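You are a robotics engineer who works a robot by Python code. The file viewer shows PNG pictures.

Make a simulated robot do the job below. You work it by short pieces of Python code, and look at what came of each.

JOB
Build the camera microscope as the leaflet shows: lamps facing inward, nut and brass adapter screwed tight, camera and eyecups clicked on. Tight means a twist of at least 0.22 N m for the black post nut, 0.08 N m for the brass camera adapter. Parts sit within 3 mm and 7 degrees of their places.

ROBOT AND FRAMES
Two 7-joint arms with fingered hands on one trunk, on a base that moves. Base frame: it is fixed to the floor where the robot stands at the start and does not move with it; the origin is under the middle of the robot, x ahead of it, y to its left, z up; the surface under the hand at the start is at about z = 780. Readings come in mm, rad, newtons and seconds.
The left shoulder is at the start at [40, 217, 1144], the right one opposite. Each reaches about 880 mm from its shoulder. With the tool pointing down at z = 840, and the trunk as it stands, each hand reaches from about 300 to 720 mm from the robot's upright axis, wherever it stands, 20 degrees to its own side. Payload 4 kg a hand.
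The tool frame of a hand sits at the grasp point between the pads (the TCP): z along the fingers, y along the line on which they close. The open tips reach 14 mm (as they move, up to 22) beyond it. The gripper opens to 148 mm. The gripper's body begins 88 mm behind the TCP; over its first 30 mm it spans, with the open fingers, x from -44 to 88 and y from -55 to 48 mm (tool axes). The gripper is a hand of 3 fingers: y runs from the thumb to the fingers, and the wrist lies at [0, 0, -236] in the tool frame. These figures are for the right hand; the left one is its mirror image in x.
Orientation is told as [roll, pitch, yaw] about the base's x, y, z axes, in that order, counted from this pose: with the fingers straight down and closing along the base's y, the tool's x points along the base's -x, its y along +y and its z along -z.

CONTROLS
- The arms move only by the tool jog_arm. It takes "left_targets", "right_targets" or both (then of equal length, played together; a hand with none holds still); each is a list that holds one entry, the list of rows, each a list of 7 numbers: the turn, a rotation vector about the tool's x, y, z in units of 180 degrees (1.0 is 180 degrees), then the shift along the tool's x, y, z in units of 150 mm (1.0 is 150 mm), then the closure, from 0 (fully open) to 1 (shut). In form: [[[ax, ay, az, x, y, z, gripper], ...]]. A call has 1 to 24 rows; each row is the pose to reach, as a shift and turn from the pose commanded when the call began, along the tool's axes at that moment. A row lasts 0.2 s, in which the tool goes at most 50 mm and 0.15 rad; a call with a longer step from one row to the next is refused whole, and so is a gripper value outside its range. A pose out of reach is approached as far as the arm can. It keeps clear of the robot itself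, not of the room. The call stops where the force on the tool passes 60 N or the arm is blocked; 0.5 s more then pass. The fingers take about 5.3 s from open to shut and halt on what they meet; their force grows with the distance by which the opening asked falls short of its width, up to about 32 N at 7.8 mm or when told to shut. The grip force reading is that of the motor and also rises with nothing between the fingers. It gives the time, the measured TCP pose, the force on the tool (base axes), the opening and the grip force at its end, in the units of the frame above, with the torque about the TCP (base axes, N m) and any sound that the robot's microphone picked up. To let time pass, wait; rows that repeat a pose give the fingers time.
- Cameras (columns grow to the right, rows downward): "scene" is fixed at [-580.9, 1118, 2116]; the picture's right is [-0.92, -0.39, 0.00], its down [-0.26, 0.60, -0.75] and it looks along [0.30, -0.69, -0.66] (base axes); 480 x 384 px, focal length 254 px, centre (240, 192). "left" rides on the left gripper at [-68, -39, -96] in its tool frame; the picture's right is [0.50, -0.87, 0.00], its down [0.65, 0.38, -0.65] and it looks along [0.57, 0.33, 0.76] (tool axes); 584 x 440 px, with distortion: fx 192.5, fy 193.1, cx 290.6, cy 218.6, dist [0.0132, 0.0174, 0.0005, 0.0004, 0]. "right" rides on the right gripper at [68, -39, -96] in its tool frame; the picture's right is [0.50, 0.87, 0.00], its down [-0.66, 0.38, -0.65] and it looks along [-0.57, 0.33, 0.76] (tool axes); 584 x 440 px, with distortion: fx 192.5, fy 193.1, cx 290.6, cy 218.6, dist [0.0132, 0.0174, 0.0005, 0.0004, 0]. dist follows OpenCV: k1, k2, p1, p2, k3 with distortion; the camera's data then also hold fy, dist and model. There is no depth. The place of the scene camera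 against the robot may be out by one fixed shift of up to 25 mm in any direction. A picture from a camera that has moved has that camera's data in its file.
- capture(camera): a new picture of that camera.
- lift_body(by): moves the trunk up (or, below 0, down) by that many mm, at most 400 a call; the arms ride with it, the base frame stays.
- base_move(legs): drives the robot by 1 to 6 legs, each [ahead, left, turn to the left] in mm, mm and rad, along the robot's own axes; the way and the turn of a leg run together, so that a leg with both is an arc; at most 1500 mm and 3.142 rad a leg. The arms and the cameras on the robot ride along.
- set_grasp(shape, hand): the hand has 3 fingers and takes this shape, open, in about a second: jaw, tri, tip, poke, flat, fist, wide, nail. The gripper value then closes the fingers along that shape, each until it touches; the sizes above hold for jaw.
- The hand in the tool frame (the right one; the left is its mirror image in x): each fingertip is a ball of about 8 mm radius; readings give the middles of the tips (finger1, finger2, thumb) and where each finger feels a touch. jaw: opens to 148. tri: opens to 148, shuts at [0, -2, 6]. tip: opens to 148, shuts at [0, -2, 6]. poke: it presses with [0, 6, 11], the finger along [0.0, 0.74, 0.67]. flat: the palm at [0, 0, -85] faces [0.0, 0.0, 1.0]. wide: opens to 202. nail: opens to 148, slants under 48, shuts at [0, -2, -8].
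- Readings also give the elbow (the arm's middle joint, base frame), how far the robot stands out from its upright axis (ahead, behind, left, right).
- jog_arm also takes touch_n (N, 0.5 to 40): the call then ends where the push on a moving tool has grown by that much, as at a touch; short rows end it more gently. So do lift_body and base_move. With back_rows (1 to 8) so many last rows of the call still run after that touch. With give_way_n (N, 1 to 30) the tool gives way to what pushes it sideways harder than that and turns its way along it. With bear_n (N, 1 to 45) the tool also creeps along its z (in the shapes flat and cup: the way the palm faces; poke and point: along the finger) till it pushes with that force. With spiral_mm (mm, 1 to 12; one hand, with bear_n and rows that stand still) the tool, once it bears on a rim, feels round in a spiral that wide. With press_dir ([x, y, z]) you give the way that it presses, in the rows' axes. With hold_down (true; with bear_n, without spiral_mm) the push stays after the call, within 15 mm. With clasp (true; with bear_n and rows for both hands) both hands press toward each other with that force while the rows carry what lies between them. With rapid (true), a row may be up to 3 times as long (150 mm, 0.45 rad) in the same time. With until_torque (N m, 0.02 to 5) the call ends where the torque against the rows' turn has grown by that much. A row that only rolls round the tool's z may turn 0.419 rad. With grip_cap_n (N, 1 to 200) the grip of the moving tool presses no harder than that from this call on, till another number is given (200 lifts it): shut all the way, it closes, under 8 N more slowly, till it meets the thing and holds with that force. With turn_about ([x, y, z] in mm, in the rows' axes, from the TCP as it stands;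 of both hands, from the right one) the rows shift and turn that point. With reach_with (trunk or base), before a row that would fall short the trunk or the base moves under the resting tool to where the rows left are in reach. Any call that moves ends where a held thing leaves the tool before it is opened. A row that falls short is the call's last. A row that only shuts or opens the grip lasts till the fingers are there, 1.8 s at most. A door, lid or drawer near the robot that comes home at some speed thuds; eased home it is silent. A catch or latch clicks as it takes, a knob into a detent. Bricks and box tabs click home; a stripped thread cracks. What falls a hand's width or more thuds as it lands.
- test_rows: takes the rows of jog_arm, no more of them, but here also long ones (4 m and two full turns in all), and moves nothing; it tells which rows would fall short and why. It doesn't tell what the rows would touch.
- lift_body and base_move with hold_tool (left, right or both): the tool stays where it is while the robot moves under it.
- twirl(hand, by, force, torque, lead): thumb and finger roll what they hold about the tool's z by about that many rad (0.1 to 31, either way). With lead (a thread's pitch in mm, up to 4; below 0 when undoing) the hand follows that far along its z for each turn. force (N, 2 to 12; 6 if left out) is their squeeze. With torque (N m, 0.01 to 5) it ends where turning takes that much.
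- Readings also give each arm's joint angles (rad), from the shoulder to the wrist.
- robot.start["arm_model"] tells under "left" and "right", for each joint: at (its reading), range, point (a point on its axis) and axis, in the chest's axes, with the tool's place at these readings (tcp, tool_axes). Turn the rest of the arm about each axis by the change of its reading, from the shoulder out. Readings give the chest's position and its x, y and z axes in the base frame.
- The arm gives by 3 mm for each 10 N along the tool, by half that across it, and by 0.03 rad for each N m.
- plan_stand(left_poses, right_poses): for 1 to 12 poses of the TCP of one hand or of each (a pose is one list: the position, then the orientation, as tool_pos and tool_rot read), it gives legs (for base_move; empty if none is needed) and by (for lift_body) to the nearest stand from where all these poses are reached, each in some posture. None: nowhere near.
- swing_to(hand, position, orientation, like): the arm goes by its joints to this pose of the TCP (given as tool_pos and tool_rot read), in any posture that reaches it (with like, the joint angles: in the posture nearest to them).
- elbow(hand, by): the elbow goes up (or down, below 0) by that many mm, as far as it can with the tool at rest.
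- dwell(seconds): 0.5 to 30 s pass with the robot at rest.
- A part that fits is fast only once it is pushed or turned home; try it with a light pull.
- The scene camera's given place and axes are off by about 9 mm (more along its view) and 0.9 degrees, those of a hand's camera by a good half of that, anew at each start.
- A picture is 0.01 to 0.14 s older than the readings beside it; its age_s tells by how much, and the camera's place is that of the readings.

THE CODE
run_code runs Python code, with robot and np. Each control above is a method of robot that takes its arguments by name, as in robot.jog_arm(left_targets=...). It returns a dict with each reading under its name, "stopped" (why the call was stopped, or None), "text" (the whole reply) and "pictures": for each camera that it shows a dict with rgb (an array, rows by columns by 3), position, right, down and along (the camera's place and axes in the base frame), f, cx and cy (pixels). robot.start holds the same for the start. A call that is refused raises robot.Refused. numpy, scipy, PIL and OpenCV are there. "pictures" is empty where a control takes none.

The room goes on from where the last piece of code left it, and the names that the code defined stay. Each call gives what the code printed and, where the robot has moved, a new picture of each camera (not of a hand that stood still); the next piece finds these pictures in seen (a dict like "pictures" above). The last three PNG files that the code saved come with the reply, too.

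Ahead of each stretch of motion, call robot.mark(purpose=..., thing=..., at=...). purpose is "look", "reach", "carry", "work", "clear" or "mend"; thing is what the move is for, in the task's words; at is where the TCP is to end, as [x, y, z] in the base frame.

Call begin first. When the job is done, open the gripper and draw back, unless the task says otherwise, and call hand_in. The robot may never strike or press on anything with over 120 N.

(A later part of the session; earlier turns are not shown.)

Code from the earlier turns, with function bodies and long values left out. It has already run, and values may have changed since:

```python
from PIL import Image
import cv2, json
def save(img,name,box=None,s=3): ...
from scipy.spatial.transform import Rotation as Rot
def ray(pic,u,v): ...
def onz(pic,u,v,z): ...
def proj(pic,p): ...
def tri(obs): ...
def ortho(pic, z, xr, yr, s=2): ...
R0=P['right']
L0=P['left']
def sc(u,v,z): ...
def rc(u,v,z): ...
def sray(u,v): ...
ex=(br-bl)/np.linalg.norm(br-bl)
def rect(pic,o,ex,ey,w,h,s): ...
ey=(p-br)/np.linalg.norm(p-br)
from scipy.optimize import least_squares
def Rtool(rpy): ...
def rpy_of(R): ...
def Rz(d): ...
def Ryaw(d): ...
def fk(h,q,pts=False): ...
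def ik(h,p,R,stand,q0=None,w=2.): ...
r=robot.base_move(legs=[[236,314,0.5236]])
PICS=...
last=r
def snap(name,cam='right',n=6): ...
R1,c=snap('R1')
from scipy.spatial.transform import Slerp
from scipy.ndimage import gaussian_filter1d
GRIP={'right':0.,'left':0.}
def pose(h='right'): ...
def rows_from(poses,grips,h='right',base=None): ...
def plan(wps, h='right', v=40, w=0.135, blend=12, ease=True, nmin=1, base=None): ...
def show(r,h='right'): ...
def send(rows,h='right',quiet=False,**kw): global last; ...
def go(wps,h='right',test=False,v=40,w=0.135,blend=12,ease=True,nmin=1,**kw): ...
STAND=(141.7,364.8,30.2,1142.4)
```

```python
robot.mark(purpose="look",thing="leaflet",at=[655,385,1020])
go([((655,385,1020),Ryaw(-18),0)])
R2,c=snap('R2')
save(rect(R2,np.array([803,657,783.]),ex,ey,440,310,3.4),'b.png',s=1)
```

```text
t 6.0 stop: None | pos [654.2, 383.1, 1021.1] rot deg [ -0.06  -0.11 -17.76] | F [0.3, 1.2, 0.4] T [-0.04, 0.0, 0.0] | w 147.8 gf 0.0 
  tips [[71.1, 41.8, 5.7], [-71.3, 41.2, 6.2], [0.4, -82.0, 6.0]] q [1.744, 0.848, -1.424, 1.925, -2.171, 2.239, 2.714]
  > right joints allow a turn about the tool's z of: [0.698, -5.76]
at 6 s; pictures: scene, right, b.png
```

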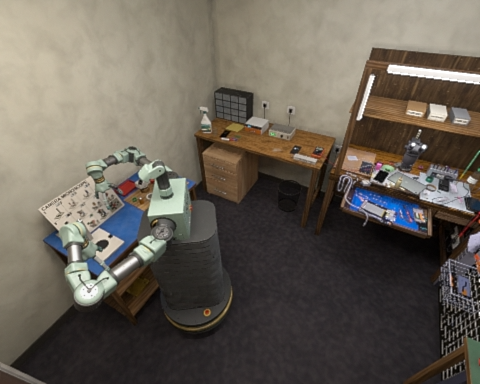

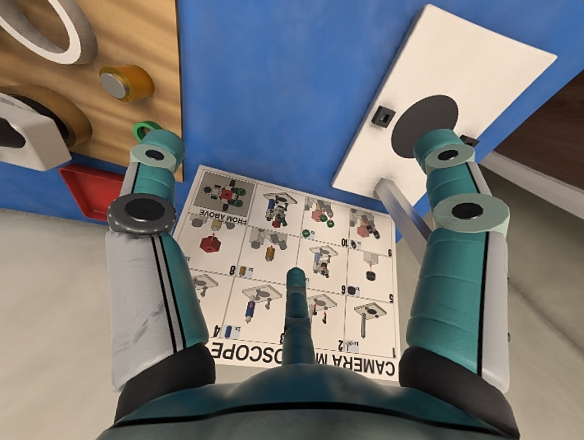

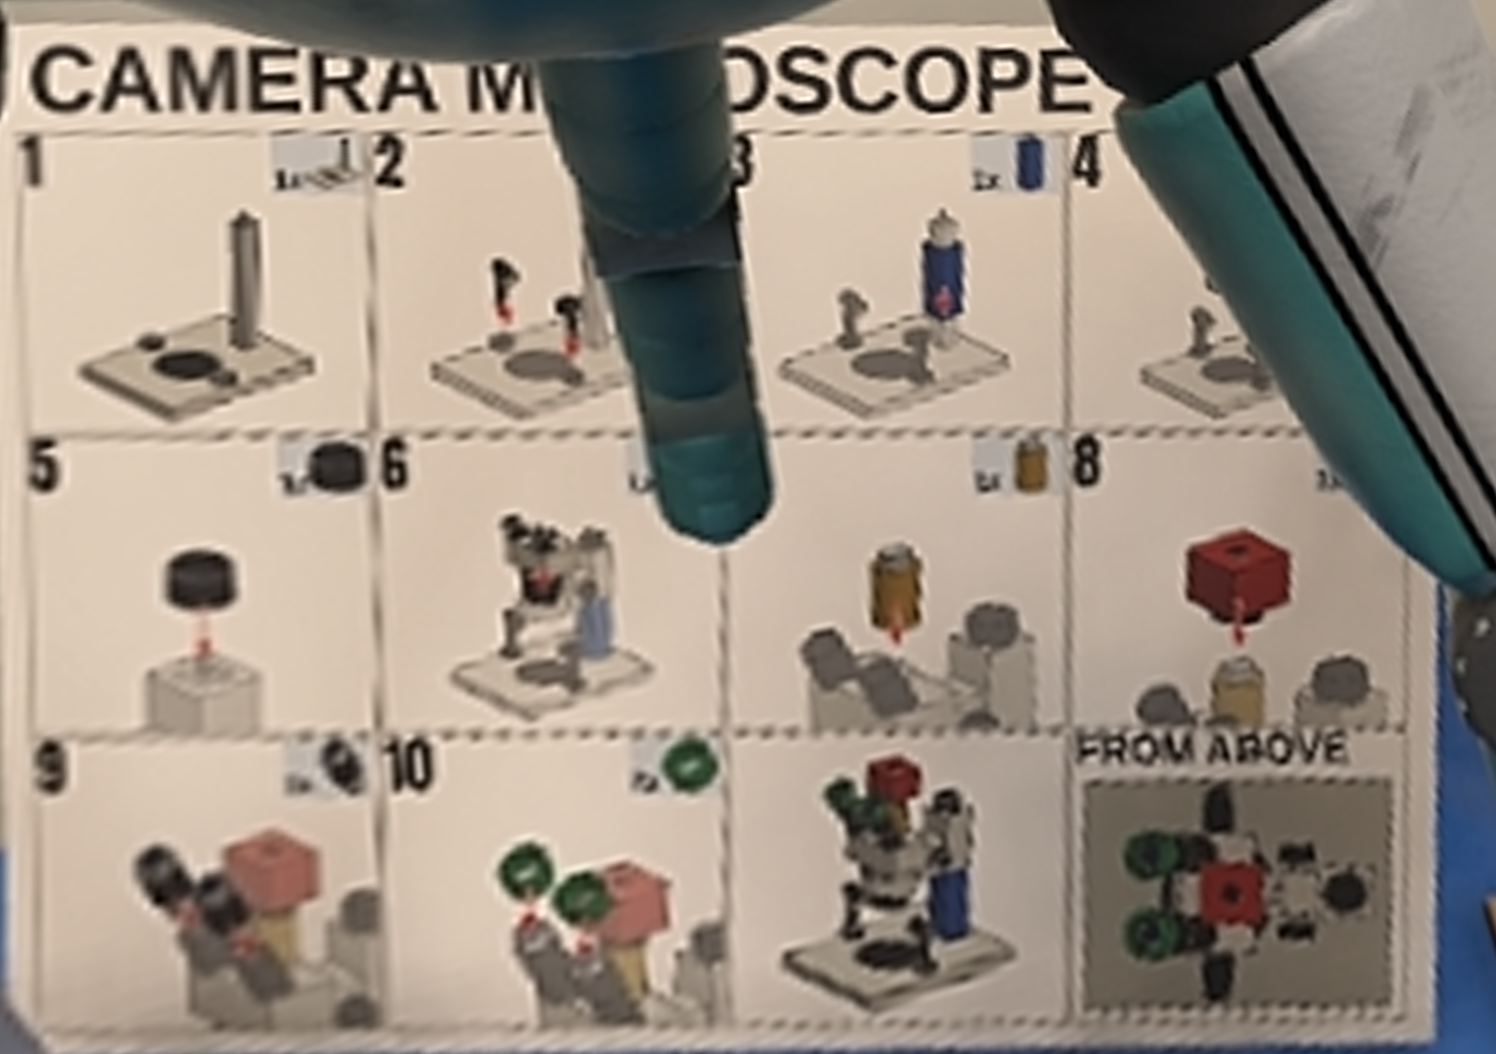

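```python
for z in (900,930,960,990): print(onz(R0,273,267,z),onz(R0,214,234,z))
robot.mark(purpose="reach",thing="lamp",at=[630,30,1010])
go([((630,30,1010),Ryaw(-45),0)])
R3,c=snap('R3')
save(R3['rgb'],'b.png',(150,0,450,280),4.5)
```

```text
[706.279  23.009 900.   ] [ 667.975 -118.548  900.   ]
[667.156   5.794 930.   ] [ 633.373 -119.05   930.   ]
[628.032 -11.421 960.   ] [ 598.772 -119.552  960.   ]
[588.908 -28.635 990.   ] [ 564.17  -120.054  990.   ]
t 9.0 stop: None | pos [630.2, 32.4, 1007.0] rot deg [  0.23   0.46 -45.21] | F [0.4, 0.5, 0.4] T [0.01, 0.06, 0.0] | w 147.8 gf 0.0 
  tips [[71.1, 41.8, 5.7], [-71.3, 41.2, 6.2], [0.4, -82.0, 6.0]] q [1.745, 1.775, -1.356, 2.042, -2.391, 2.489, 2.204]
  > right joints allow a turn about the tool's z of: [1.047, -5.411]
at 9 s; pictures: scene, right, b.png
```

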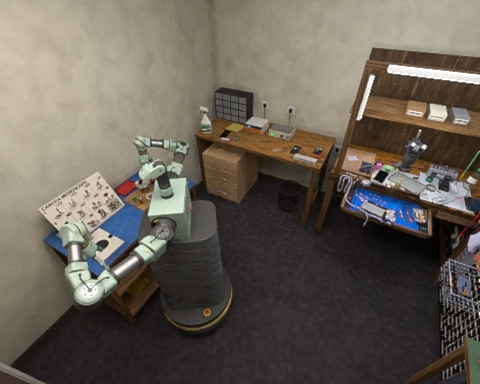

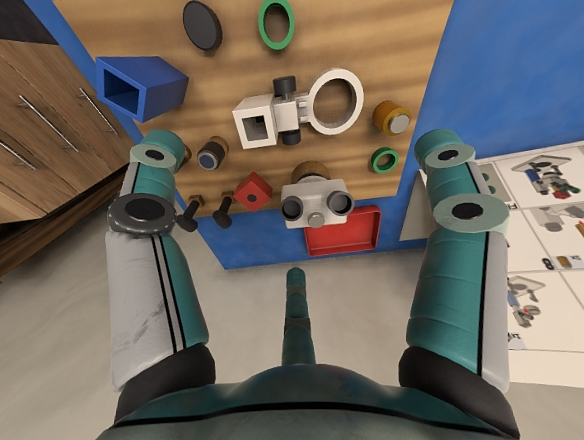

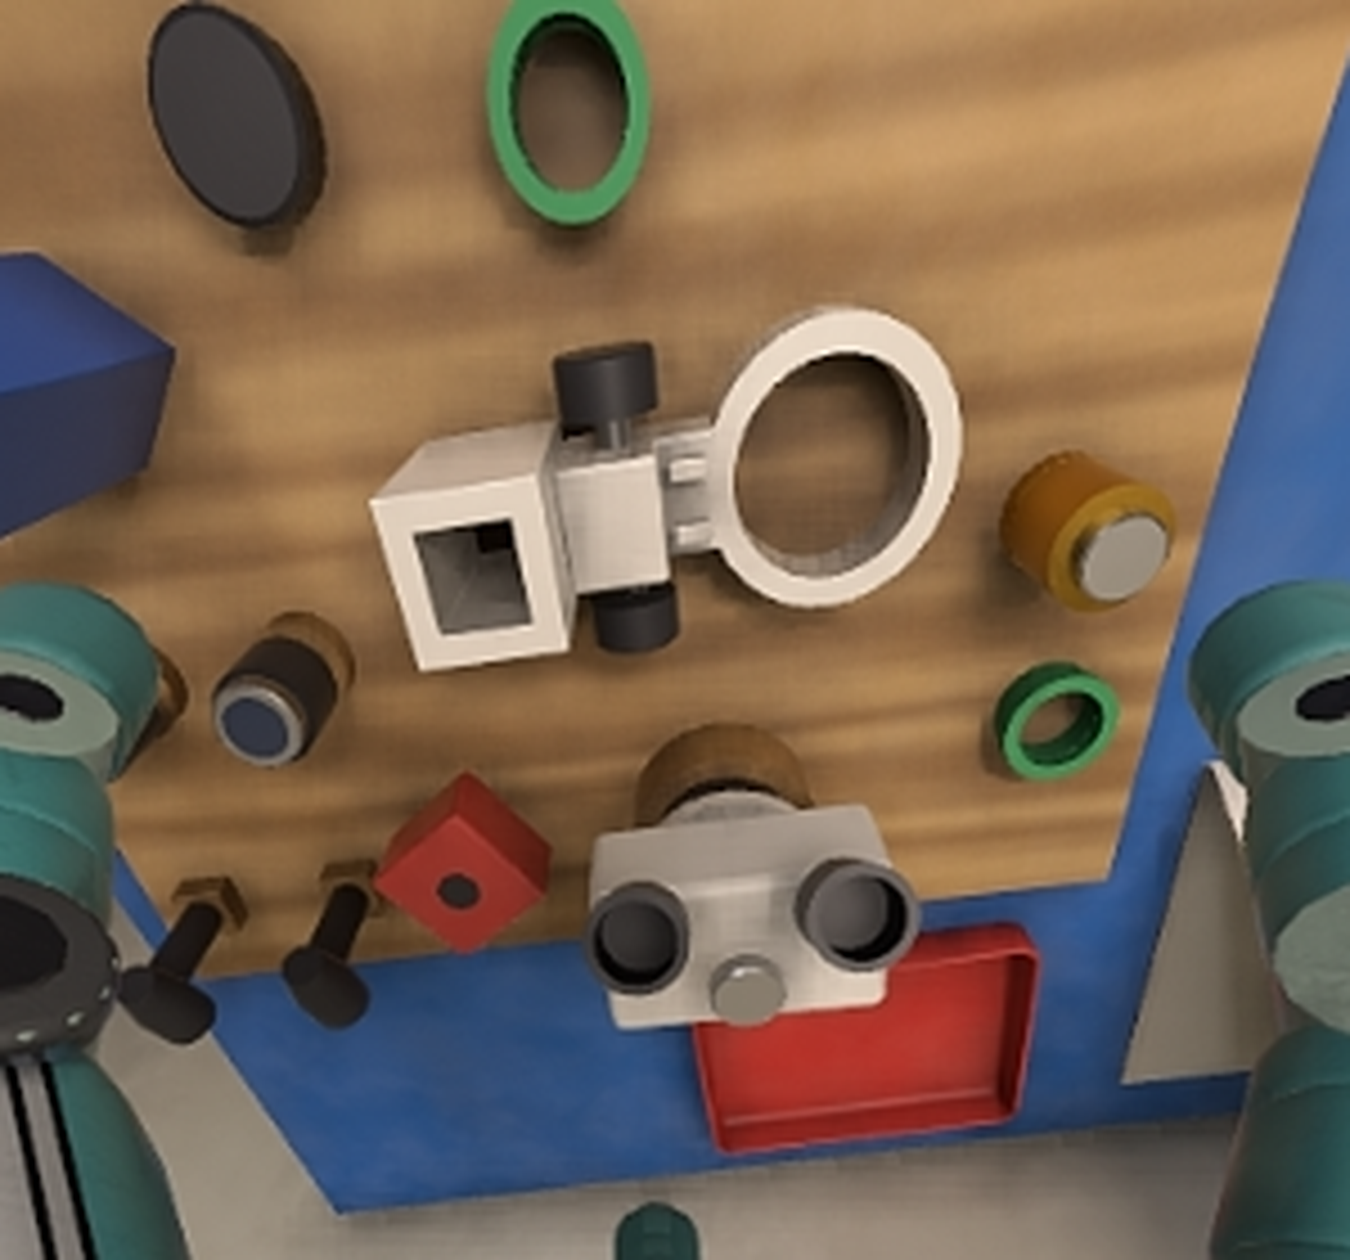

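```python
from PIL import ImageDraw
def tiles(items,name,half=12,s=12,cols=5):
    # items: (label,picname,u,v); draws a cross at u,v
    n=len(items); W=2*half*s; rows=(n+cols-1)//cols
    out=Image.new('RGB',(W*min(cols,n),W*rows))
    for i,(lab,pn,u,v) in enumerate(items):
        M=np.array([[1/s,0,u-half],[0,1/s,v-half]])
        t=cv2.warpAffine(PICS[pn]['rgb'],M,(W,W),flags=cv2.INTER_CUBIC|cv2.WARP_INVERSE_MAP)
        im=Image.fromarray(t); d=ImageDraw.Draw(im); c=W//2
        for a,b in (((c-14,c),(c-4,c)),((c+4,c),(c+14,c)),((c,c-14),(c,c-4)),((c,c+4),(c,c+14))): d.line([a,b],fill=(255,0,255))
        d.text((3,3),f'{lab} {pn} {u:.1f},{v:.1f}',fill=(255,255,0)); d.rectangle([0,0,W-1,W-1],outline=(0,0,0))
        out.paste(im,((i%cols)*W,(i//cols)*W))
    out.save(name)
def cv(o,s): return lambda u,v:(o[0]+u/s-.5,o[1]+v/s-.5)
c0=cv((160,80),4);c1=cv((180,70),5);c3=cv((150,0),4.5)
OBS={
'bd_c':{'R0':c0(600,756),'R3':c3(1109,878),'R2':(182,181.5)},
'arm1':{'R0':c0(451,572),'R3':c3(421,670)},
'arm2':{'R0':c0(499,522),'R3':c3(371,501)},
'arm3':{'R0':c0(561,562),'R3':c3(534,474)},
'arm4':{'R0':c0(514,608),'R3':c3(568,649)},
'dot':{'R0':c0(336,613),'R3':c3(457,891)},
'ep1':{'R0':c0(329,508),'R3':c3(255,727)},
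'brass':{'R0':c0(705,687),'R3':c3(1124,558),'R2':(112.5,86)},
'b_nr':{'R1':c1(694,71),'R2':(428.5,4)},
'b_nl':{'R1':c1(837,543),'R2':(557,55.5)},
'b_fr':{'R1':c1(95,402),'R2':(332,185),'R0':c0(912,824)},
'sock1':{'R1':c1(421,293),'R2':(383.5,116.5)},
'leaf_br':{'R0':c0(668,740),'R2':(199.5,164.5),'R3':c3(1208,763)},
'blue1':{'R0':c0(383,347),'R3':(97,57)},
'blue2':{'R0':c0(410,428),'R3':(146,87.5)},
'blue3':{'R0':c0(326,444),'R3':(142,122.5)},
'blue4':{'R0':c0(293,366),'R3':(96,99)},
}
it=[(k,pn,*uv) for k,o in OBS.items() for pn,uv in o.items()]
tiles(it[:20],'a.png');tiles(it[20:],'b.png')
```

```text
at 9 s; pictures: a.png, b.png
```

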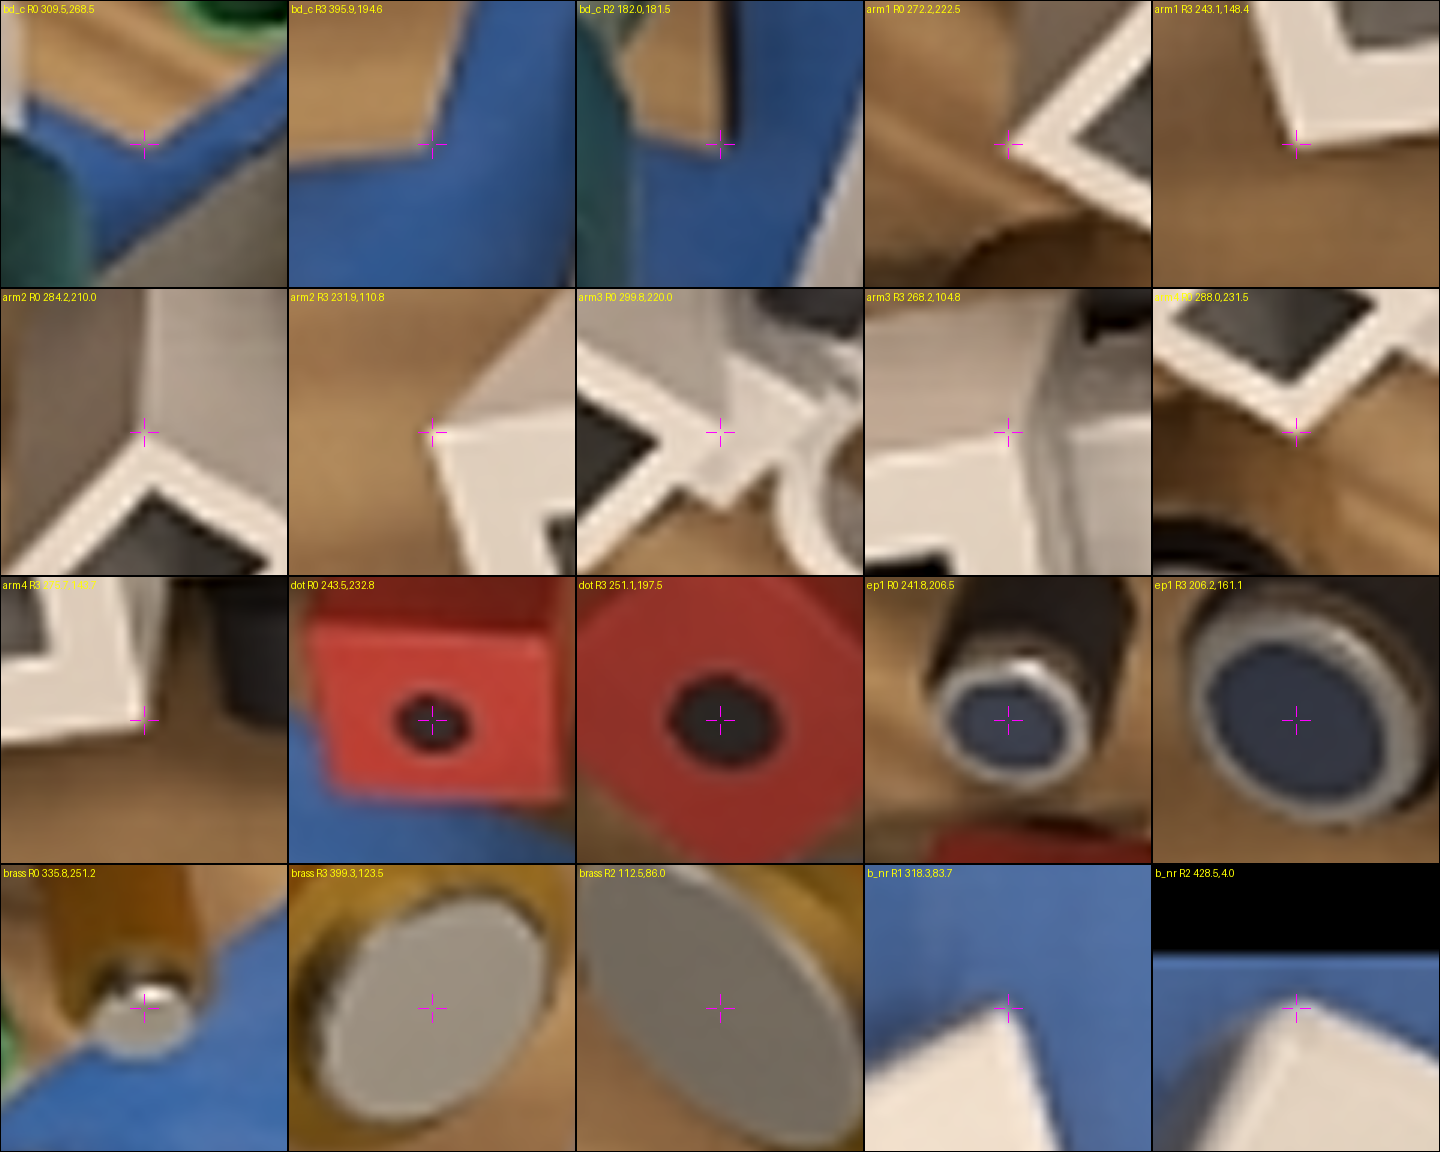

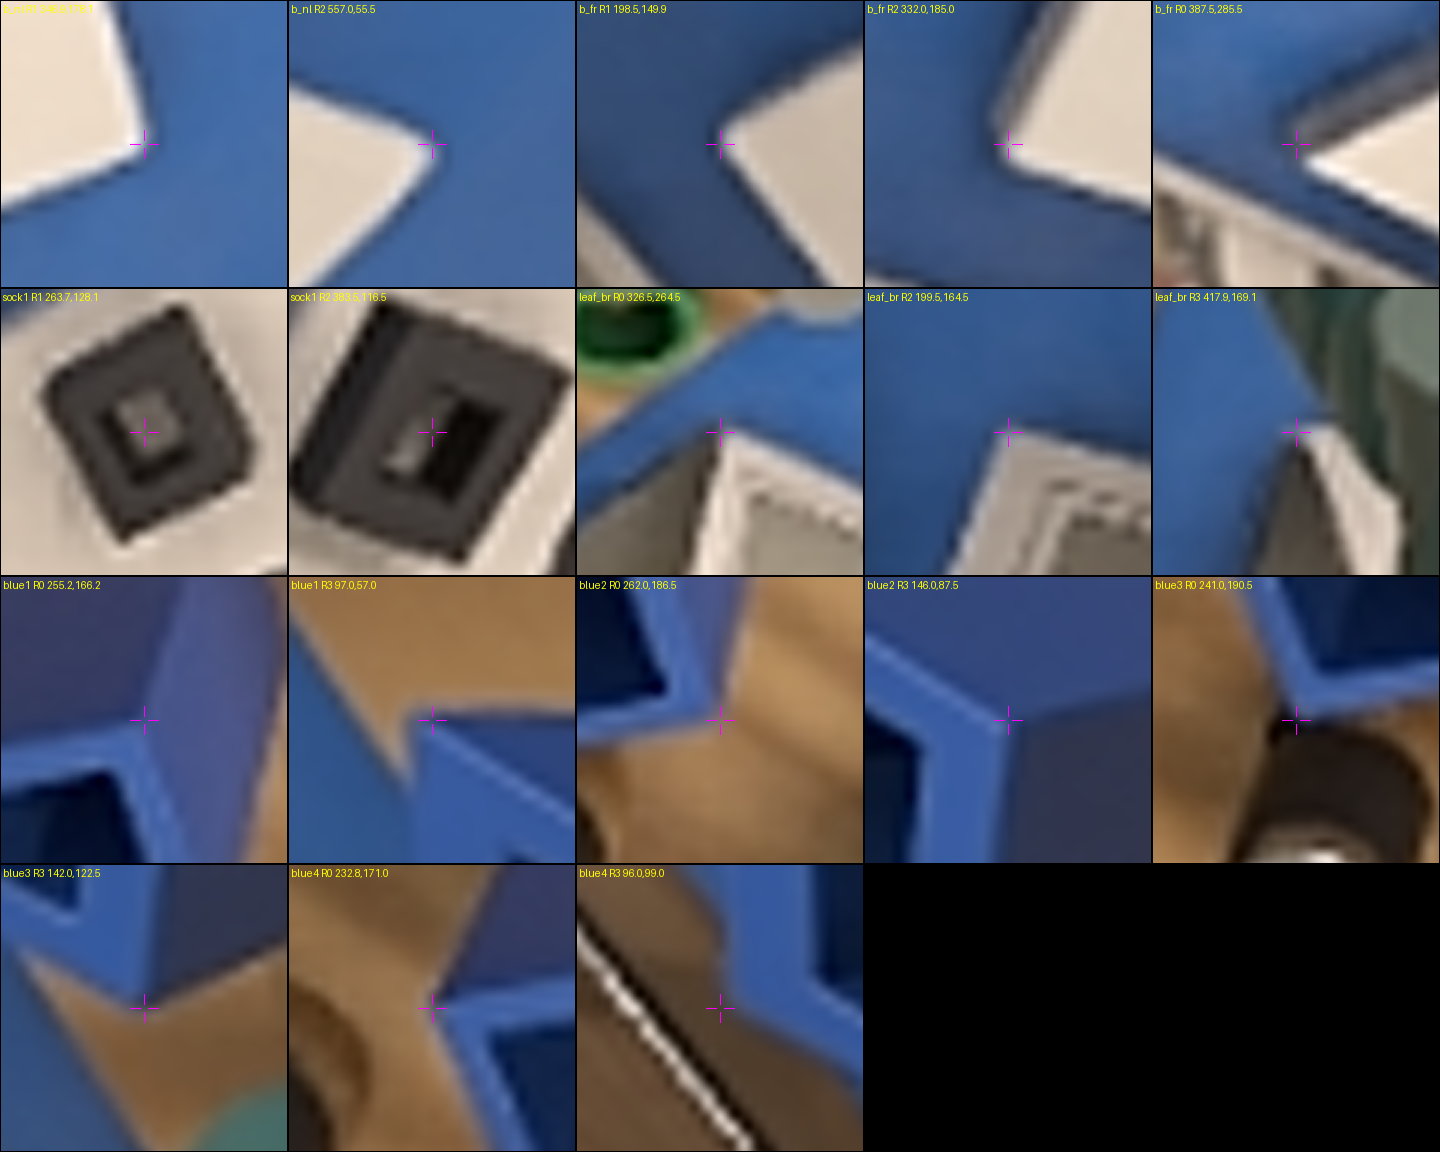

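```python
def adj(k,pn,du,dv): OBS[k][pn]=(OBS[k][pn][0]+du,OBS[k][pn][1]+dv)
adj('bd_c','R0',0,.5);adj('bd_c','R3',-.3,.4);adj('bd_c','R2',.3,.9);adj('dot','R0',0,.2);adj('dot','R3',.4,.2);adj('ep1','R0',0,.4);adj('ep1','R3',0,1.1)
adj('brass','R0',-.4,1.0);adj('brass','R3',0,.2);adj('brass','R2',0,0)
adj('b_nr','R1',.3,-1.1);adj('b_nr','R2',-.3,-1.3);adj('b_nl','R1',.3,.7);adj('b_nl','R2',.8,.3);adj('b_fr','R1',-.2,-.8);adj('b_fr','R2',-.6,1.5);adj('b_fr','R0',0,1.5)
adj('sock1','R1',0,.4);adj('sock1','R2',.7,1.0);adj('leaf_br','R0',.2,-.4);adj('leaf_br','R2',-.4,-.5);adj('leaf_br','R3',.7,-.4)
adj('blue1','R0',0,.3);adj('blue1','R3',-2.2,-.8);adj('blue2','R3',0,.2);adj('blue3','R0',0,-.4);adj('blue3','R3',0,.2);adj('blue4','R0',-.2,-.5);adj('blue4','R3',.7,-.1)
adj('arm1','R0',-.2,0);adj('arm1','R3',0,.3);adj('arm2','R3',-.3,0);adj('arm3','R3',0,.2);adj('arm4','R0',0,.3);adj('arm4','R3',.2,.5)
def calpic(pic,cal,extra=None):
    p=dict(pic); Rc=np.stack([pic['right'],pic['down'],pic['along']],1)
    U,_,Vt=np.linalg.svd(Rc);Rc=U@Vt
    pos=pic['position']+Rc@cal[:3]; Rc=Rc@Rot.from_rotvec(cal[3:6]).as_matrix()
    if extra is not None:
        E=Rot.from_rotvec(extra[3:]).as_matrix(); pos=pic['tp']+E@(pos-pic['tp'])+extra[:3]; Rc=E@Rc
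    p['position']=pos;p['right'],p['down'],p['along']=Rc.T
    return p
def ba(sig_t=.4,sig_r=.002):
    keys=list(OBS); names=sorted({n for o in OBS.values() for n in o})
    X0=np.array([tri([(PICS[n],*uv) for n,uv in OBS[k].items()])[0] for k in keys])
    def f(x):
        cal=x[:6]; E=x[6:6+6*len(names)].reshape(-1,6); X=x[6+6*len(names):].reshape(-1,3)
        cp={n:calpic(PICS[n],cal,E[i]) for i,n in enumerate(names)}
        r=[(proj(cp[n],X[i])[0]-uv)/.35 for i,k in enumerate(keys) for n,uv in OBS[k].items()]
        return np.r_[np.ravel(r),cal[:3]/5,cal[3:]/.01,(E/np.r_[[sig_t]*3,[sig_r]*3]).ravel()]
    s=least_squares(f,np.r_[np.zeros(6+6*len(names)),X0.ravel()],loss='soft_l1',x_scale='jac')
    C=np.linalg.inv(s.jac.T@s.jac)
    print('cal',s.x[:3],np.degrees(s.x[3:6]),'sd',np.sqrt(np.diag(C))[:3],np.degrees(np.sqrt(np.diag(C))[3:6]))
    E=s.x[6:6+6*len(names)].reshape(-1,6)
    for n,e in zip(names,E): print(n,e[:3],np.degrees(e[3:]))
    X=s.x[6+6*len(names):].reshape(-1,3); j=0
    for i,k in enumerate(keys):
        m=len(OBS[k]); print(k,np.round(X[i],1),np.round(s.fun[j:j+2*m]*.35,1)); j+=2*m
    return s.x[:6],dict(zip(keys,X))
CAL,PT=ba()
```

```text
cal [-5.734  0.189 -0.082] [ 0.084 -0.366  0.114] sd [1.958 3.949 4.265] [0.298 0.284 0.167]
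R0 [-0.019  0.046  0.087] [ 0.    -0.011  0.085]
R1 [ 0.116  0.009 -0.024] [-0.006 -0.057  0.018]
R2 [-0.234  0.015  0.019] [ 0.03   0.074 -0.027]
R3 [ 0.115 -0.072 -0.081] [ 0.003 -0.023 -0.086]
bd_c [814.  190.7 781.8] [-0.  -0.1  0.  -0.1 -0.   0.1]
arm1 [622.  -33.2 865.3] [-0.3  0.1  0.1 -0.2]
arm2 [580.8 -27.2 866.4] [-0.2  0.1  0.  -0.1]
arm3 [586.4  12.8 866.2] [ 0.7 -0.1 -0.1  0.2]
arm4 [627.9   7.7 865.7] [ 0.1 -0.  -0.   0. ]
dot [712.  -66.  832.5] [-0.  0.  0. -0.]
ep1 [631.6 -97.9 844.9] [-0.3  0.2  0.1 -0.2]
brass [656.3 162.1 836.9] [ 0.3 -0.  -0.1  0.2  0.  -0.1]
b_nr [516.2 498.7 797.5] [-0.2  0.3 -0.1 -0.2]
b_nl [531.6 676.8 795.2] [ 0.2 -0.2  0.   0.1]
b_fr [755.4 479.1 791.2] [-0.1  0.   0.1 -0.1 -0.  -0.1]
sock1 [621.8 507.5 809. ] [ 0.1 -0.1  0.   0.1]
leaf_br [767.4 226.4 779.9] [ 0.1  0.1  0.  -0.1 -0.1  0.1]
blue1 [ 515.4 -110.6  887.3] [-0.1  0.1  0.  -0.1]
blue2 [541.7 -87.8 886.8] [ 0.1 -0.  -0.   0. ]
blue3 [ 564.8 -114.4  886.2] [ 0.2 -0.1 -0.1  0.1]
blue4 [ 538.4 -137.7  886.7] [-0.  0.  0. -0.]
at 9 s; pictures: none, as the robot has not moved
```

```python
EXT={}
def cp(n): return calpic(PICS[n],CAL,EXT.get(n))
def view(n,box,s,name,curves=(),pts=(),gamma=1.,grid=10,ret=False):
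    u0,v0,u1,v1=box; M=np.array([[1/s,0,u0],[0,1/s,v0]])
    img=PICS[n]['rgb']
    if gamma!=1: img=np.clip(255*(img/255.)**gamma,0,255).astype(np.uint8)
    t=cv2.warpAffine(img,M,(int((u1-u0)*s),int((v1-v0)*s)),flags=cv2.INTER_CUBIC|cv2.WARP_INVERSE_MAP)
    im=Image.fromarray(t);d=ImageDraw.Draw(im); c=cp(n) if 'tp' in PICS[n] and not n.startswith('L') else PICS[n]
    if grid:
        for u in range(int(np.ceil(u0/grid))*grid,int(u1),grid): d.line([((u-u0)*s,0),((u-u0)*s,6)],fill=(255,255,0)); d.text(((u-u0)*s+2,6),str(u),fill=(255,255,0))
        for v in range(int(np.ceil(v0/grid))*grid,int(v1),grid): d.line([(0,(v-v0)*s),(6,(v-v0)*s)],fill=(255,255,0)); d.text((8,(v-v0)*s-4),str(v),fill=(255,255,0))
    cols=[(255,0,255),(0,255,0),(0,255,255),(255,128,0)]
    for i,cu in enumerate(curves):
        uv=proj(c,cu)
        if uv.min()<-5000: continue
        uv=(uv-[u0,v0])*s; d.line([tuple(x) for x in uv],fill=cols[0])
    for p in pts:
        x,y=(proj(c,p)[0]-[u0,v0])*s; d.line([(x-5,y),(x+5,y)],fill=(0,255,0)); d.line([(x,y-5),(x,y+5)],fill=(0,255,0))
    if ret: return im
    im.save(name)
def basis(a):
    a=np.array(a,float);a/=np.linalg.norm(a); t=np.array([0,1.,0]) if abs(a[1])<.9 else np.array([1.,0,0])
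    e1=np.cross(t,a);e1/=np.linalg.norm(e1);return e1,np.cross(a,e1),a
def circ(c,r,a=(0,0,1),n=48,t0=0,t1=360):
    e1,e2,_=basis(a);t=np.radians(np.linspace(t0,t1,n))[:,None];return np.array(c)+r*(np.cos(t)*e1+np.sin(t)*e2)
def seg(a,b,n=12,m=0): return np.array(a,float)+np.linspace(m,1-m,n)[:,None]*(np.array(b,float)-np.array(a,float))
def ball(c,r,cam):
    d=np.array(c)-cam['position'];D=np.linalg.norm(d); return circ(cam['position']+d*(1-r*r/D/D),r*np.sqrt(1-r*r/D/D),d)
def tipsw(n): p=PICS[n]; return p['tp']+np.array(p['tips'])@Rtool(p['tr']).T
view('R0',(170,160,270,250),10,'a.png',gamma=.6)
view('R3',(165,160,280,245),10,'b.png',gamma=.6)
view('R1',(100,110,510,300),3.5,'c.png',curves=[ball(t,8,cp('R1')) for t in tipsw('R1')],grid=20)
```

```text
at 9 s; pictures: a.png, b.png, c.png
```

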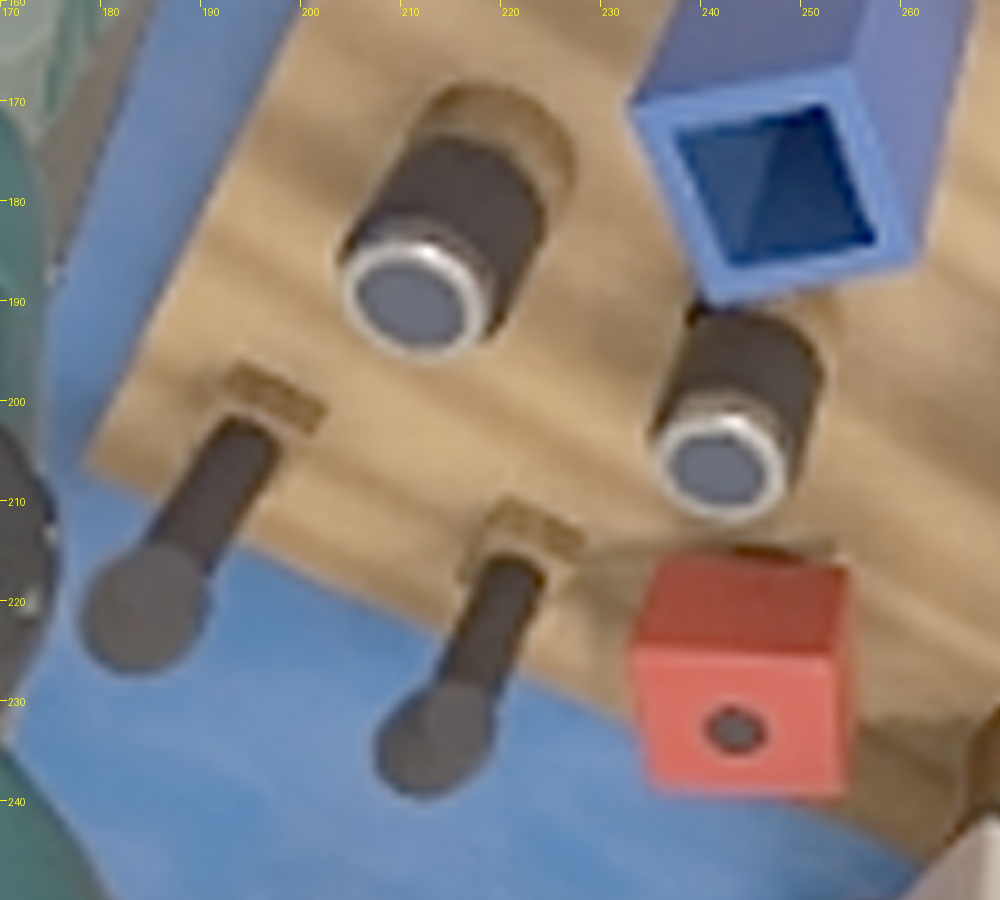

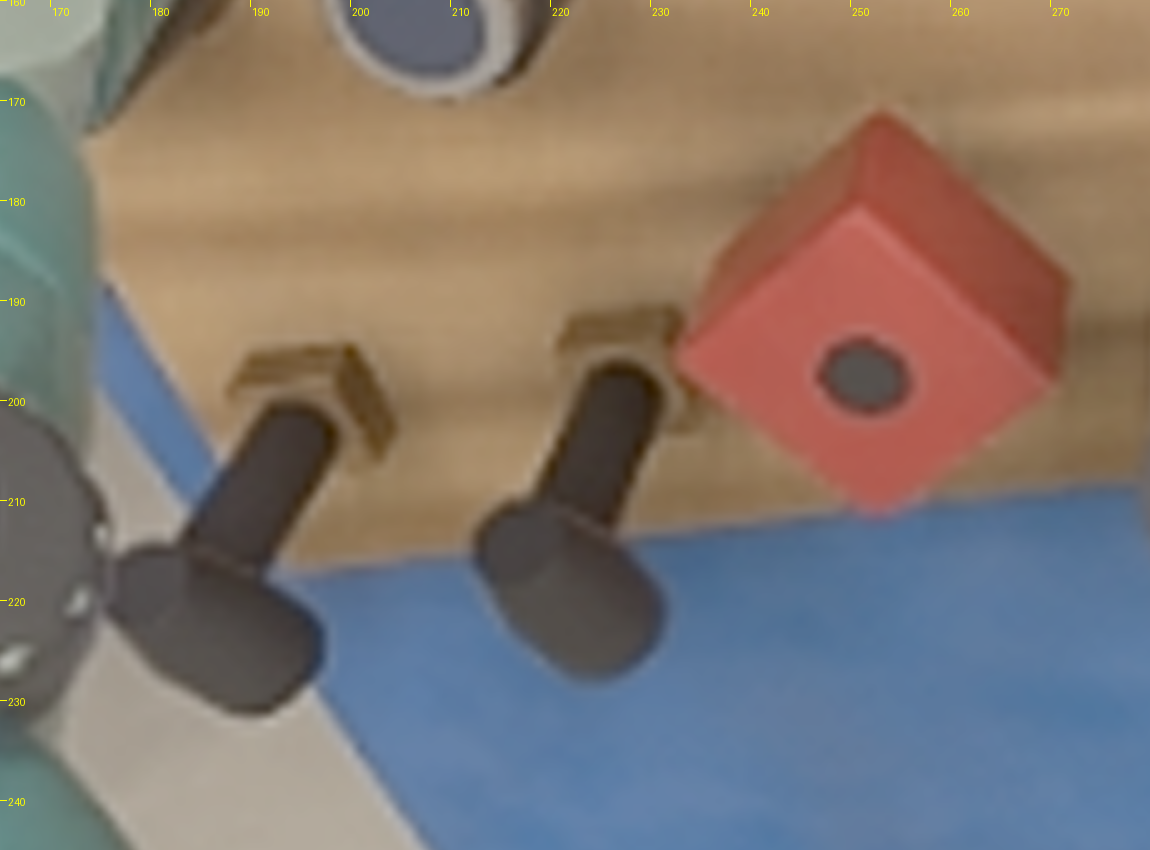

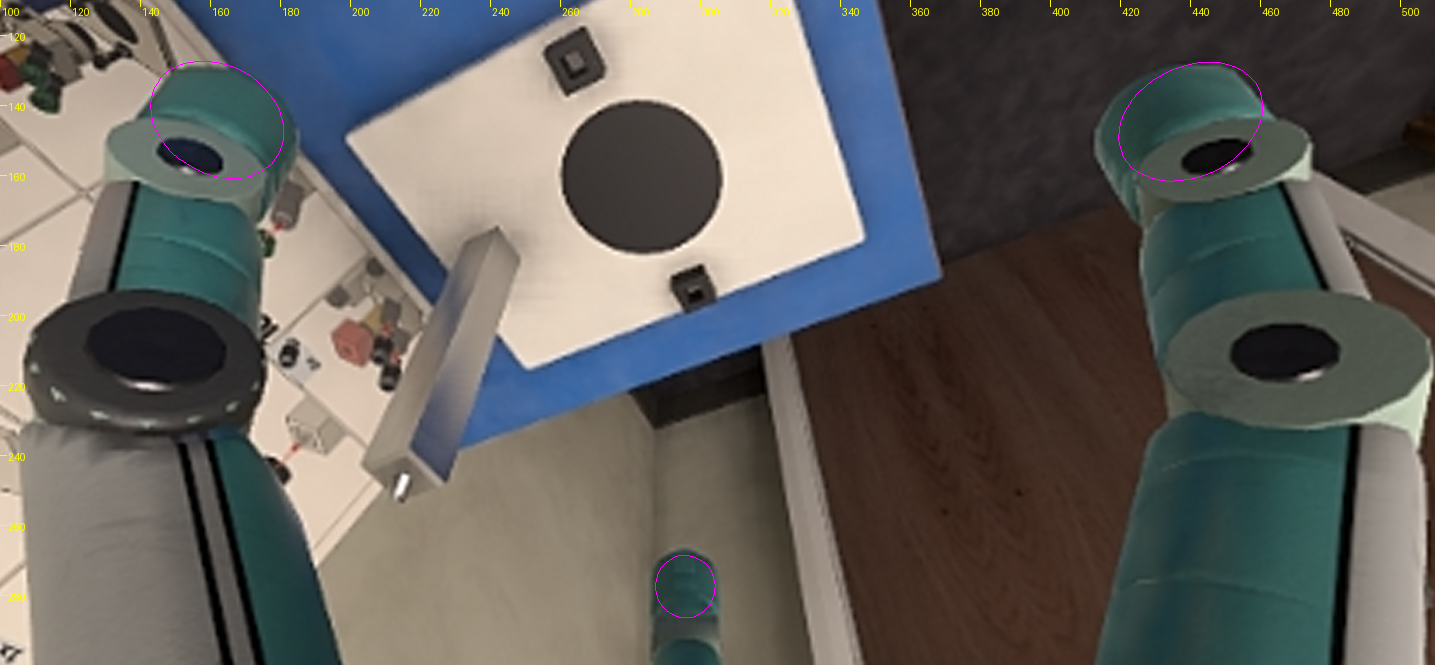

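```python
from scipy.spatial import ConvexHull
from scipy.ndimage import map_coordinates, gaussian_filter
def Box(c,R,hx,hy,z0,z1): return ('box',np.array(c,float),R,hx,hy,z0,z1)
def Cyl(a,b,ra,rb=None): return ('cyl',np.array(a,float),np.array(b,float),ra,ra if rb is None else rb)
def Cur(pts): return ('cur',np.array(pts))
def Sq(c,R,hx,hy=None,n=8):
    hy=hx if hy is None else hy
    V=[np.array(c)+R@np.array([a*hx,b*hy,0]) for a,b in ((1,1),(-1,1),(-1,-1),(1,-1))]
    return [Cur(seg(V[i],V[(i+1)%4],n,.15)) for i in range(4)]
def Occ(s): return ('occ',s)
def verts(s):
    if s[0]=='occ': return verts(s[1])
    if s[0]=='box':
        _,c,R,hx,hy,z0,z1=s; return np.array([c+R@np.array([a*hx,b*hy,z]) for z in (z0,z1) for a,b in ((1,1),(-1,1),(-1,-1),(1,-1))])
    if s[0]=='cyl':
        _,a,b,ra,rb=s; return np.r_[circ(a,ra,b-a,25)[:-1],circ(b,rb,b-a,25)[:-1]]
def curves(S,cam):
    out=[]
    for s in S:
        if s[0]=='cur': out.append(s[1])
        elif s[0]=='box':
            V=verts(s)
            for i in range(4): out+= [seg(V[i],V[(i+1)%4],12,.1),seg(V[4+i],V[4+(i+1)%4],12,.1),seg(V[i],V[4+i],12,.1)]
        elif s[0]=='cyl':
            _,a,b,ra,rb=s; L=np.linalg.norm(b-a); ax=(b-a)/L
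            out+=[circ(a,ra,ax,41),circ(b,rb,ax,41)]
            d=cam['position']-a; h=d@ax; dr=d-h*ax; D=np.linalg.norm(dr); e1=dr/D; e2=np.cross(ax,e1)
            cs=np.clip((ra+(rb-ra)*h/L)/D,-1,1); sn=np.sqrt(1-cs*cs)
            for sg in (1,-1):
                e=cs*e1+sg*sn*e2; out.append(seg(a+ra*e,b+rb*e,12,.1))
    return out
def visible(pts,S,cam,eps=.35):
    o=cam['position']; vis=np.ones(len(pts),bool)
    for s in S:
        if s[0]=='cur': continue
        E=ConvexHull(verts(s),qhull_options='QJ').equations
        num=-(E[:,:3]@o+E[:,3]+eps); den=(pts-o)@E[:,:3].T
        with np.errstate(all='ignore'): t=num/den
        t0=np.where(den<0,t,-np.inf).max(1); t1=np.where(den>0,t,np.inf).min(1)
        vis&=~((np.maximum(t0,0)<np.minimum(t1,1)))
    return vis
OPENMASK=[[(95,440),(108,385),(102,210),(126,140),(150,124),(178,128),(189,150),(179,185),(182,235),(212,340),(220,378),(278,360),(283,268),(296,262),(309,268),(320,360),(396,380),(398,345),(424,235),(422,180),(408,150),(425,125),(458,124),(480,150),(514,205),(514,420),(500,440)]]
MASK={}
def maskof(n):
    m=np.zeros((440,584),np.uint8)
    for poly in MASK.get(n,OPENMASK): cv2.fillPoly(m,[np.array(poly,np.int32)],1)
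    return m
def match(n,S,cam,rng,thr=5):
    C=curves(S,cam); pts=np.concatenate(C); uv=proj(cam,pts)
    T=np.concatenate([np.gradient(proj(cam,c),axis=0) for c in C]); L=np.linalg.norm(T,axis=1)+1e-9; N=np.stack([-T[:,1],T[:,0]],1)/L[:,None]
    ok=visible(pts,S,cam)&(uv[:,0]>3)&(uv[:,0]<580)&(uv[:,1]>3)&(uv[:,1]<436)
    m=maskof(n); iu=np.clip(np.round(uv).astype(int),0,[583,439]); ok&=m[iu[:,1],iu[:,0]]==0
    idx=np.where(ok)[0]
    if 'g' not in PICS[n]: PICS[n]['g']=gaussian_filter(255*(PICS[n]['rgb']/255.)**.8,(.5,.5,0))
    img=PICS[n]['g']; ts=np.arange(-rng-.5,rng+.51,.1)
    Q=uv[idx,None,:]+ts[None,:,None]*N[idx,None,:]
    if len(idx)==0: return idx,uv[idx],N[idx],np.zeros(0)
    prof=np.stack([map_coordinates(img[...,k],[Q[...,1],Q[...,0]],order=3,mode='nearest') for k in range(3)],-1)
    g=np.linalg.norm(prof[:,10:]-prof[:,:-10],axis=-1); tc=ts[5:-5]
    pk=np.zeros_like(g,bool); pk[:,1:-1]=(g[:,1:-1]>=g[:,2:])&(g[:,1:-1]>g[:,:-2])
    score=np.where(pk&(g>thr),np.sqrt(g)*np.exp(-.5*(tc/(.8*rng))**2),0); j=score.argmax(1); good=score.max(1)>0
    gm=g[np.arange(len(j)),j]
    w=np.sqrt(np.minimum(L[idx]/3,1))*np.minimum(gm/25,1)**.5
    return idx[good],(uv[idx]+tc[j][:,None]*N[idx])[good],N[idx][good],w[good]
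def fit(models,rngs=(2.5,1.5,1.2),cal=False,ext=(),sig_t=.4,sig_r=.002,verbose=True,extra=None):
    # models: list of dict(fn,p={name:value},sd={name:prior sd},pics=[...])
    global CAL
    keys=[(i,k) for i,m in enumerate(models) for k in m['sd']]
    for m in models: m.setdefault('p0',dict(m['p']))
    x=np.r_[[models[i]['p'][k] for i,k in keys],CAL if cal else [],np.ravel([EXT.get(n,np.zeros(6)) for n in ext])]
    x0=np.r_[[models[i]['p0'][k] for i,k in keys],np.zeros(6*cal+6*len(ext))]
    sd=np.r_[[models[i]['sd'][k] for i,k in keys],[5,5,5,.01,.01,.01] if cal else [],([sig_t]*3+[sig_r]*3)*len(ext)]
    names=sorted({n for m in models for n in m['pics']})
    def un(x):
        ps=[dict(m['p']) for m in models]
        for (i,k),v in zip(keys,x): ps[i][k]=v
        o=len(keys); c=x[o:o+6] if cal else CAL; o+=6*cal
        E=dict(EXT); E.update({n:x[o+6*j:o+6*j+6] for j,n in enumerate(ext)})
        return ps,c,E,{n:calpic(PICS[n],c,E.get(n)) for n in names}
    for rng in rngs:
        ps,c,E,cams=un(x)
        M=[(i,n,match(n,m['fn'](ps[i],n),cams[n],rng)) for i,m in enumerate(models) for n in m['pics']]
        cache={}
        def f(x):
            ps,c,E,cams=un(x); r=[]
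            for i,n,(idx,tg,N,w) in M:
                key=(i,n,tuple(ps[i].values()),np.round(cams[n]['position'],1).tobytes())
                if key not in cache: cache[key]=np.concatenate(curves(models[i]['fn'](ps[i],n),cams[n]))[idx]
                e=((proj(cams[n],cache[key])-tg)*N).sum(1)/.35 if len(idx) else np.zeros(0)
                r.append(w*np.sign(e)*np.sqrt(np.log1p(e*e)))
            return np.r_[np.concatenate(r),(x-x0)/sd,extra(ps,c) if extra else []]
        s=least_squares(f,x,x_scale=sd,max_nfev=15); x=s.x
    ps,c,E,cams=un(x); err=np.sqrt(np.diag(np.linalg.inv(s.jac.T@s.jac)))
    for m,p in zip(models,ps): m['p']=p
    if cal: CAL=c.copy(); o=len(keys); print('CAL',c[:3],np.degrees(c[3:]),'sd',err[o:o+3],np.degrees(err[o+3:o+6]))
    for n in ext:
        EXT[n]=E[n].copy()
        if verbose: print(n,E[n][:3],np.degrees(E[n][3:]))
    if verbose:
        for i,m in enumerate(models):
            print(m['fn'].__name__,', '.join(f"{k}={x[j]:.1f}±{err[j]:.1f}" for j,(ii,k) in enumerate(keys) if ii==i),'|',' '.join(f"{n}:{len(idx)}/{np.median(np.abs(((proj(cams[n],np.concatenate(curves(m['fn'](m['p'],n),cams[n]))[idx])-tg)*N).sum(1))):.2f}" for ii,n,(idx,tg,N,w) in M if ii==i and len(idx)))
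def overlay(n,models,name=None,box=None,s=None,gamma=.7,size=700):
    cam=cp(n); out=[]
    for m in models:
        S=m['fn'](m['p'],n); pts=np.concatenate(curves(S,cam)); out.append(proj(cam,pts[visible(pts,S,cam)]))
    uv=np.concatenate(out); uv=uv[(uv[:,0]>0)&(uv[:,0]<584)&(uv[:,1]>0)&(uv[:,1]<440)]
    if box is None:
        c=(uv.min(0)+uv.max(0))/2; h=(uv.max(0)-uv.min(0)).max()/2+8; box=(c[0]-h,c[1]-h,c[0]+h,c[1]+h)
    s=s or size/max(box[2]-box[0],box[3]-box[1])
    im=view(n,box,s,None,gamma=gamma,ret=True,grid=10 if s>4 else 20); d=ImageDraw.Draw(im)
    for x,y in (uv-box[:2])*s: d.ellipse([x-1,y-1,x+1,y+1],fill=(255,0,255))
    if name: im.save(name)
    return im
def sheet(ims,name,cols=2):
    W=max(i.width for i in ims);H=max(i.height for i in ims); out=Image.new('RGB',(W*min(cols,len(ims)),H*((len(ims)+cols-1)//cols)))
    for k,i in enumerate(ims): out.paste(i,((k%cols)*W,(k//cols)*H))
    out.save(name)
def T(*obs): 
    p,e=tri([(cp(n),u,v) for n,u,v in obs]); return np.round(p,1),np.ravel(e)
print('back1',T(('R0',215.7,232.3),('R3',217.2,214.3)));print('back2',T(('R0',185,218.5),('R3',179.8,218.6)))
print('foot1',T(('R0',221.3,217.8),('R3',227.3,199.3)));print('foot2',T(('R0',194.5,204),('R3',195,203)))
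print('front1',T(('R0',212.8,235),('R3',225,222)))
print('postfoot',T(('R1',*c1(312,524)),('R2',381.5,177.5)))
print(onz(cp('R1'),*c1(595,623),809),onz(cp('R1'),283,160.5,796))
for z in (970,980,990,1000): print(onz(cp('R1'),*c1(184,845),z),onz(cp('R1'),*c1(171,911),z))
```

```text
back1 (array([ 713.8, -123.8,  856.5]), array([ 0.2, -0.2, -0.1,  0.4]))
back2 (array([ 705.1, -188.3,  856.6]), array([ 0.2, -0.2, -0.1,  0.3]))
foot1 (array([ 722.1, -124.9,  800.8]), array([ 0.1, -0.1, -0. ,  0.1]))
foot2 (array([ 714. , -189.9,  798.7]), array([-0.1,  0. ,  0. , -0.1]))
front1 (array([ 740.9, -127.4,  844. ]), array([-0.1,  0.1,  0. , -0.1]))
postfoot (array([714.2, 558.8, 798.5]), array([-0.3,  0.3,  0. , -0.5]))
[633.268 651.446 809.   ] [626.22  576.164 796.   ]
[719.407 563.512 970.   ] [742.741 582.295 970.   ]
[709.282 557.222 980.   ] [731.348 574.985 980.   ]
[699.158 550.933 990.   ] [719.956 567.676 990.   ]
[ 689.033  544.643 1000.   ] [ 708.564  560.366 1000.   ]
at 9 s; pictures: none, as the robot has not moved
```

```python
Z=np.array([0,0,1.])
def m_base(p,n=None):
    R=Rz(p['yaw']);c=np.array([p['x'],p['y'],p['z']]) # c: middle of the disc on the plate
    S=[Occ(Box(c+R@[p['dx'],0,0],R,p['hx'],p['hy'],-15,0))]+Sq(c+R@[p['dx'],0,0],R,p['hx'],p['hy'],30)+[Cur(circ(c+.5*Z,p['rd'],n=60))]
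    for sg in (1,-1):
        s=c+R@[p['sx'],sg*p['sy'],0]; S+=[Box(s,R,p['so'],p['so'],0,p['sh'])]+Sq(s+p['sh']*Z,R,p['si'],n=4)
    q=c+R@[p['px'],0,0]; S+=[Box(q,R,p['ph'],p['ph'],0,p['pz']),Cyl(q+p['pz']*Z,q+(p['pz']+p['st'])*Z,p['sr'])]
    return S
BASE=dict(fn=m_base,p=dict(x=627,y=578,z=795,yaw=-4.8,dx=16,hx=119,hy=89.5,rd=43,sx=0,sy=72,so=12,sh=14,si=4.6,px=100,ph=11.5,pz=178,st=12,sr=3.5),pics=['R1','R2'])
BASE['sd']={k:4 for k in BASE['p']}
def m_board(p,n=None): return Sq([p['x'],p['y'],p['z']],Rz(p['yaw']),p['hx'],p['hy'],40)
cs=np.array([onz(cp('R0'),*c0(*uv),782) for uv in ((301,32),(919,531),(600,757),(78,508))]);print(cs)
BOARD=dict(fn=m_board,p=dict(x=cs[:,0].mean(),y=cs[:,1].mean(),z=782,yaw=-7.7,hx=149,hy=208.5),pics=['R0','R2','R3']);BOARD['sd']={k:5 for k in BOARD['p']}
def lampS(c,R,p):
    a=R@np.array([np.cos(np.radians(p['tilt'])),0,-np.sin(np.radians(p['tilt']))]); b=c+R@[p['bx'],0,p['bz']]
    return [Cyl(c,c+R@[0,0,48],p['rs']),Cyl(b,b+a*p['len'],p['r0'],p['r1'])]
def m_lamps(p,n=None):
    S=[]
    for k in '12':
        c=np.array([p['x'+k],p['y'+k],p['z']]);R=Rz(p['yaw']); S+=lampS(c,R,p)+[Box(c,R,p['ho'],p['ho'],-p['hh'],0)]
    return S
LAMPS=dict(fn=m_lamps,p=dict(x1=723.5,y1=-125.3,x2=714.7,y2=-190,z=798,yaw=-7.7,tilt=35,bx=-9.5,bz=58.5,rs=6,len=28,r0=8,r1=12,ho=10,hh=13),pics=['R0','R3']);LAMPS['sd']={k:4 for k in LAMPS['p']};LAMPS['sd']['tilt']=15
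import time;t0=time.time()
fit([BASE,BOARD,LAMPS],rngs=(3,2,1.2));print(time.time()-t0)
sheet([overlay('R1',[BASE]),overlay('R2',[BASE]),overlay('R0',[LAMPS]),overlay('R3',[LAMPS])],'a.png')
```

```text
[[ 460.542 -184.177  782.   ]
 [ 518.238  230.587  782.   ]
 [ 813.375  189.452  782.   ]
 [ 755.527 -223.223  782.   ]]
m_base x=628.8±0.1, y=581.1±0.2, z=791.5±0.3, yaw=-4.9±0.0, dx=14.8±0.1, hx=120.7±0.2, hy=91.0±0.1, rd=45.3±0.1, sx=0.0±0.1, sy=72.5±0.1, so=10.9±0.1, sh=14.4±0.3, si=5.1±0.1, px=101.6±0.2, ph=12.2±0.1, pz=179.6±0.3, st=9.4±0.6, sr=2.6±0.2 | R1:593/0.18 R2:343/0.19
m_board x=636.6±0.1, y=3.3±0.1, z=783.3±0.1, yaw=-7.9±0.0, hx=149.2±0.1, hy=209.8±0.1 | R0:142/0.10 R2:39/0.19 R3:71/0.11
m_lamps x1=722.4±0.2, y1=-125.0±0.2, x2=713.6±0.2, y2=-188.9±0.2, z=799.7±0.3, yaw=-8.1±0.7, tilt=26.0±0.9, bx=-10.5±0.5, bz=57.6±0.6, rs=7.6±0.1, len=33.1±0.8, r0=8.0±0.2, r1=12.1±0.2, ho=10.8±0.1, hh=12.8±0.4 | R0:402/0.17 R3:400/0.14
3.3908066749572754
at 9 s; pictures: a.png
```

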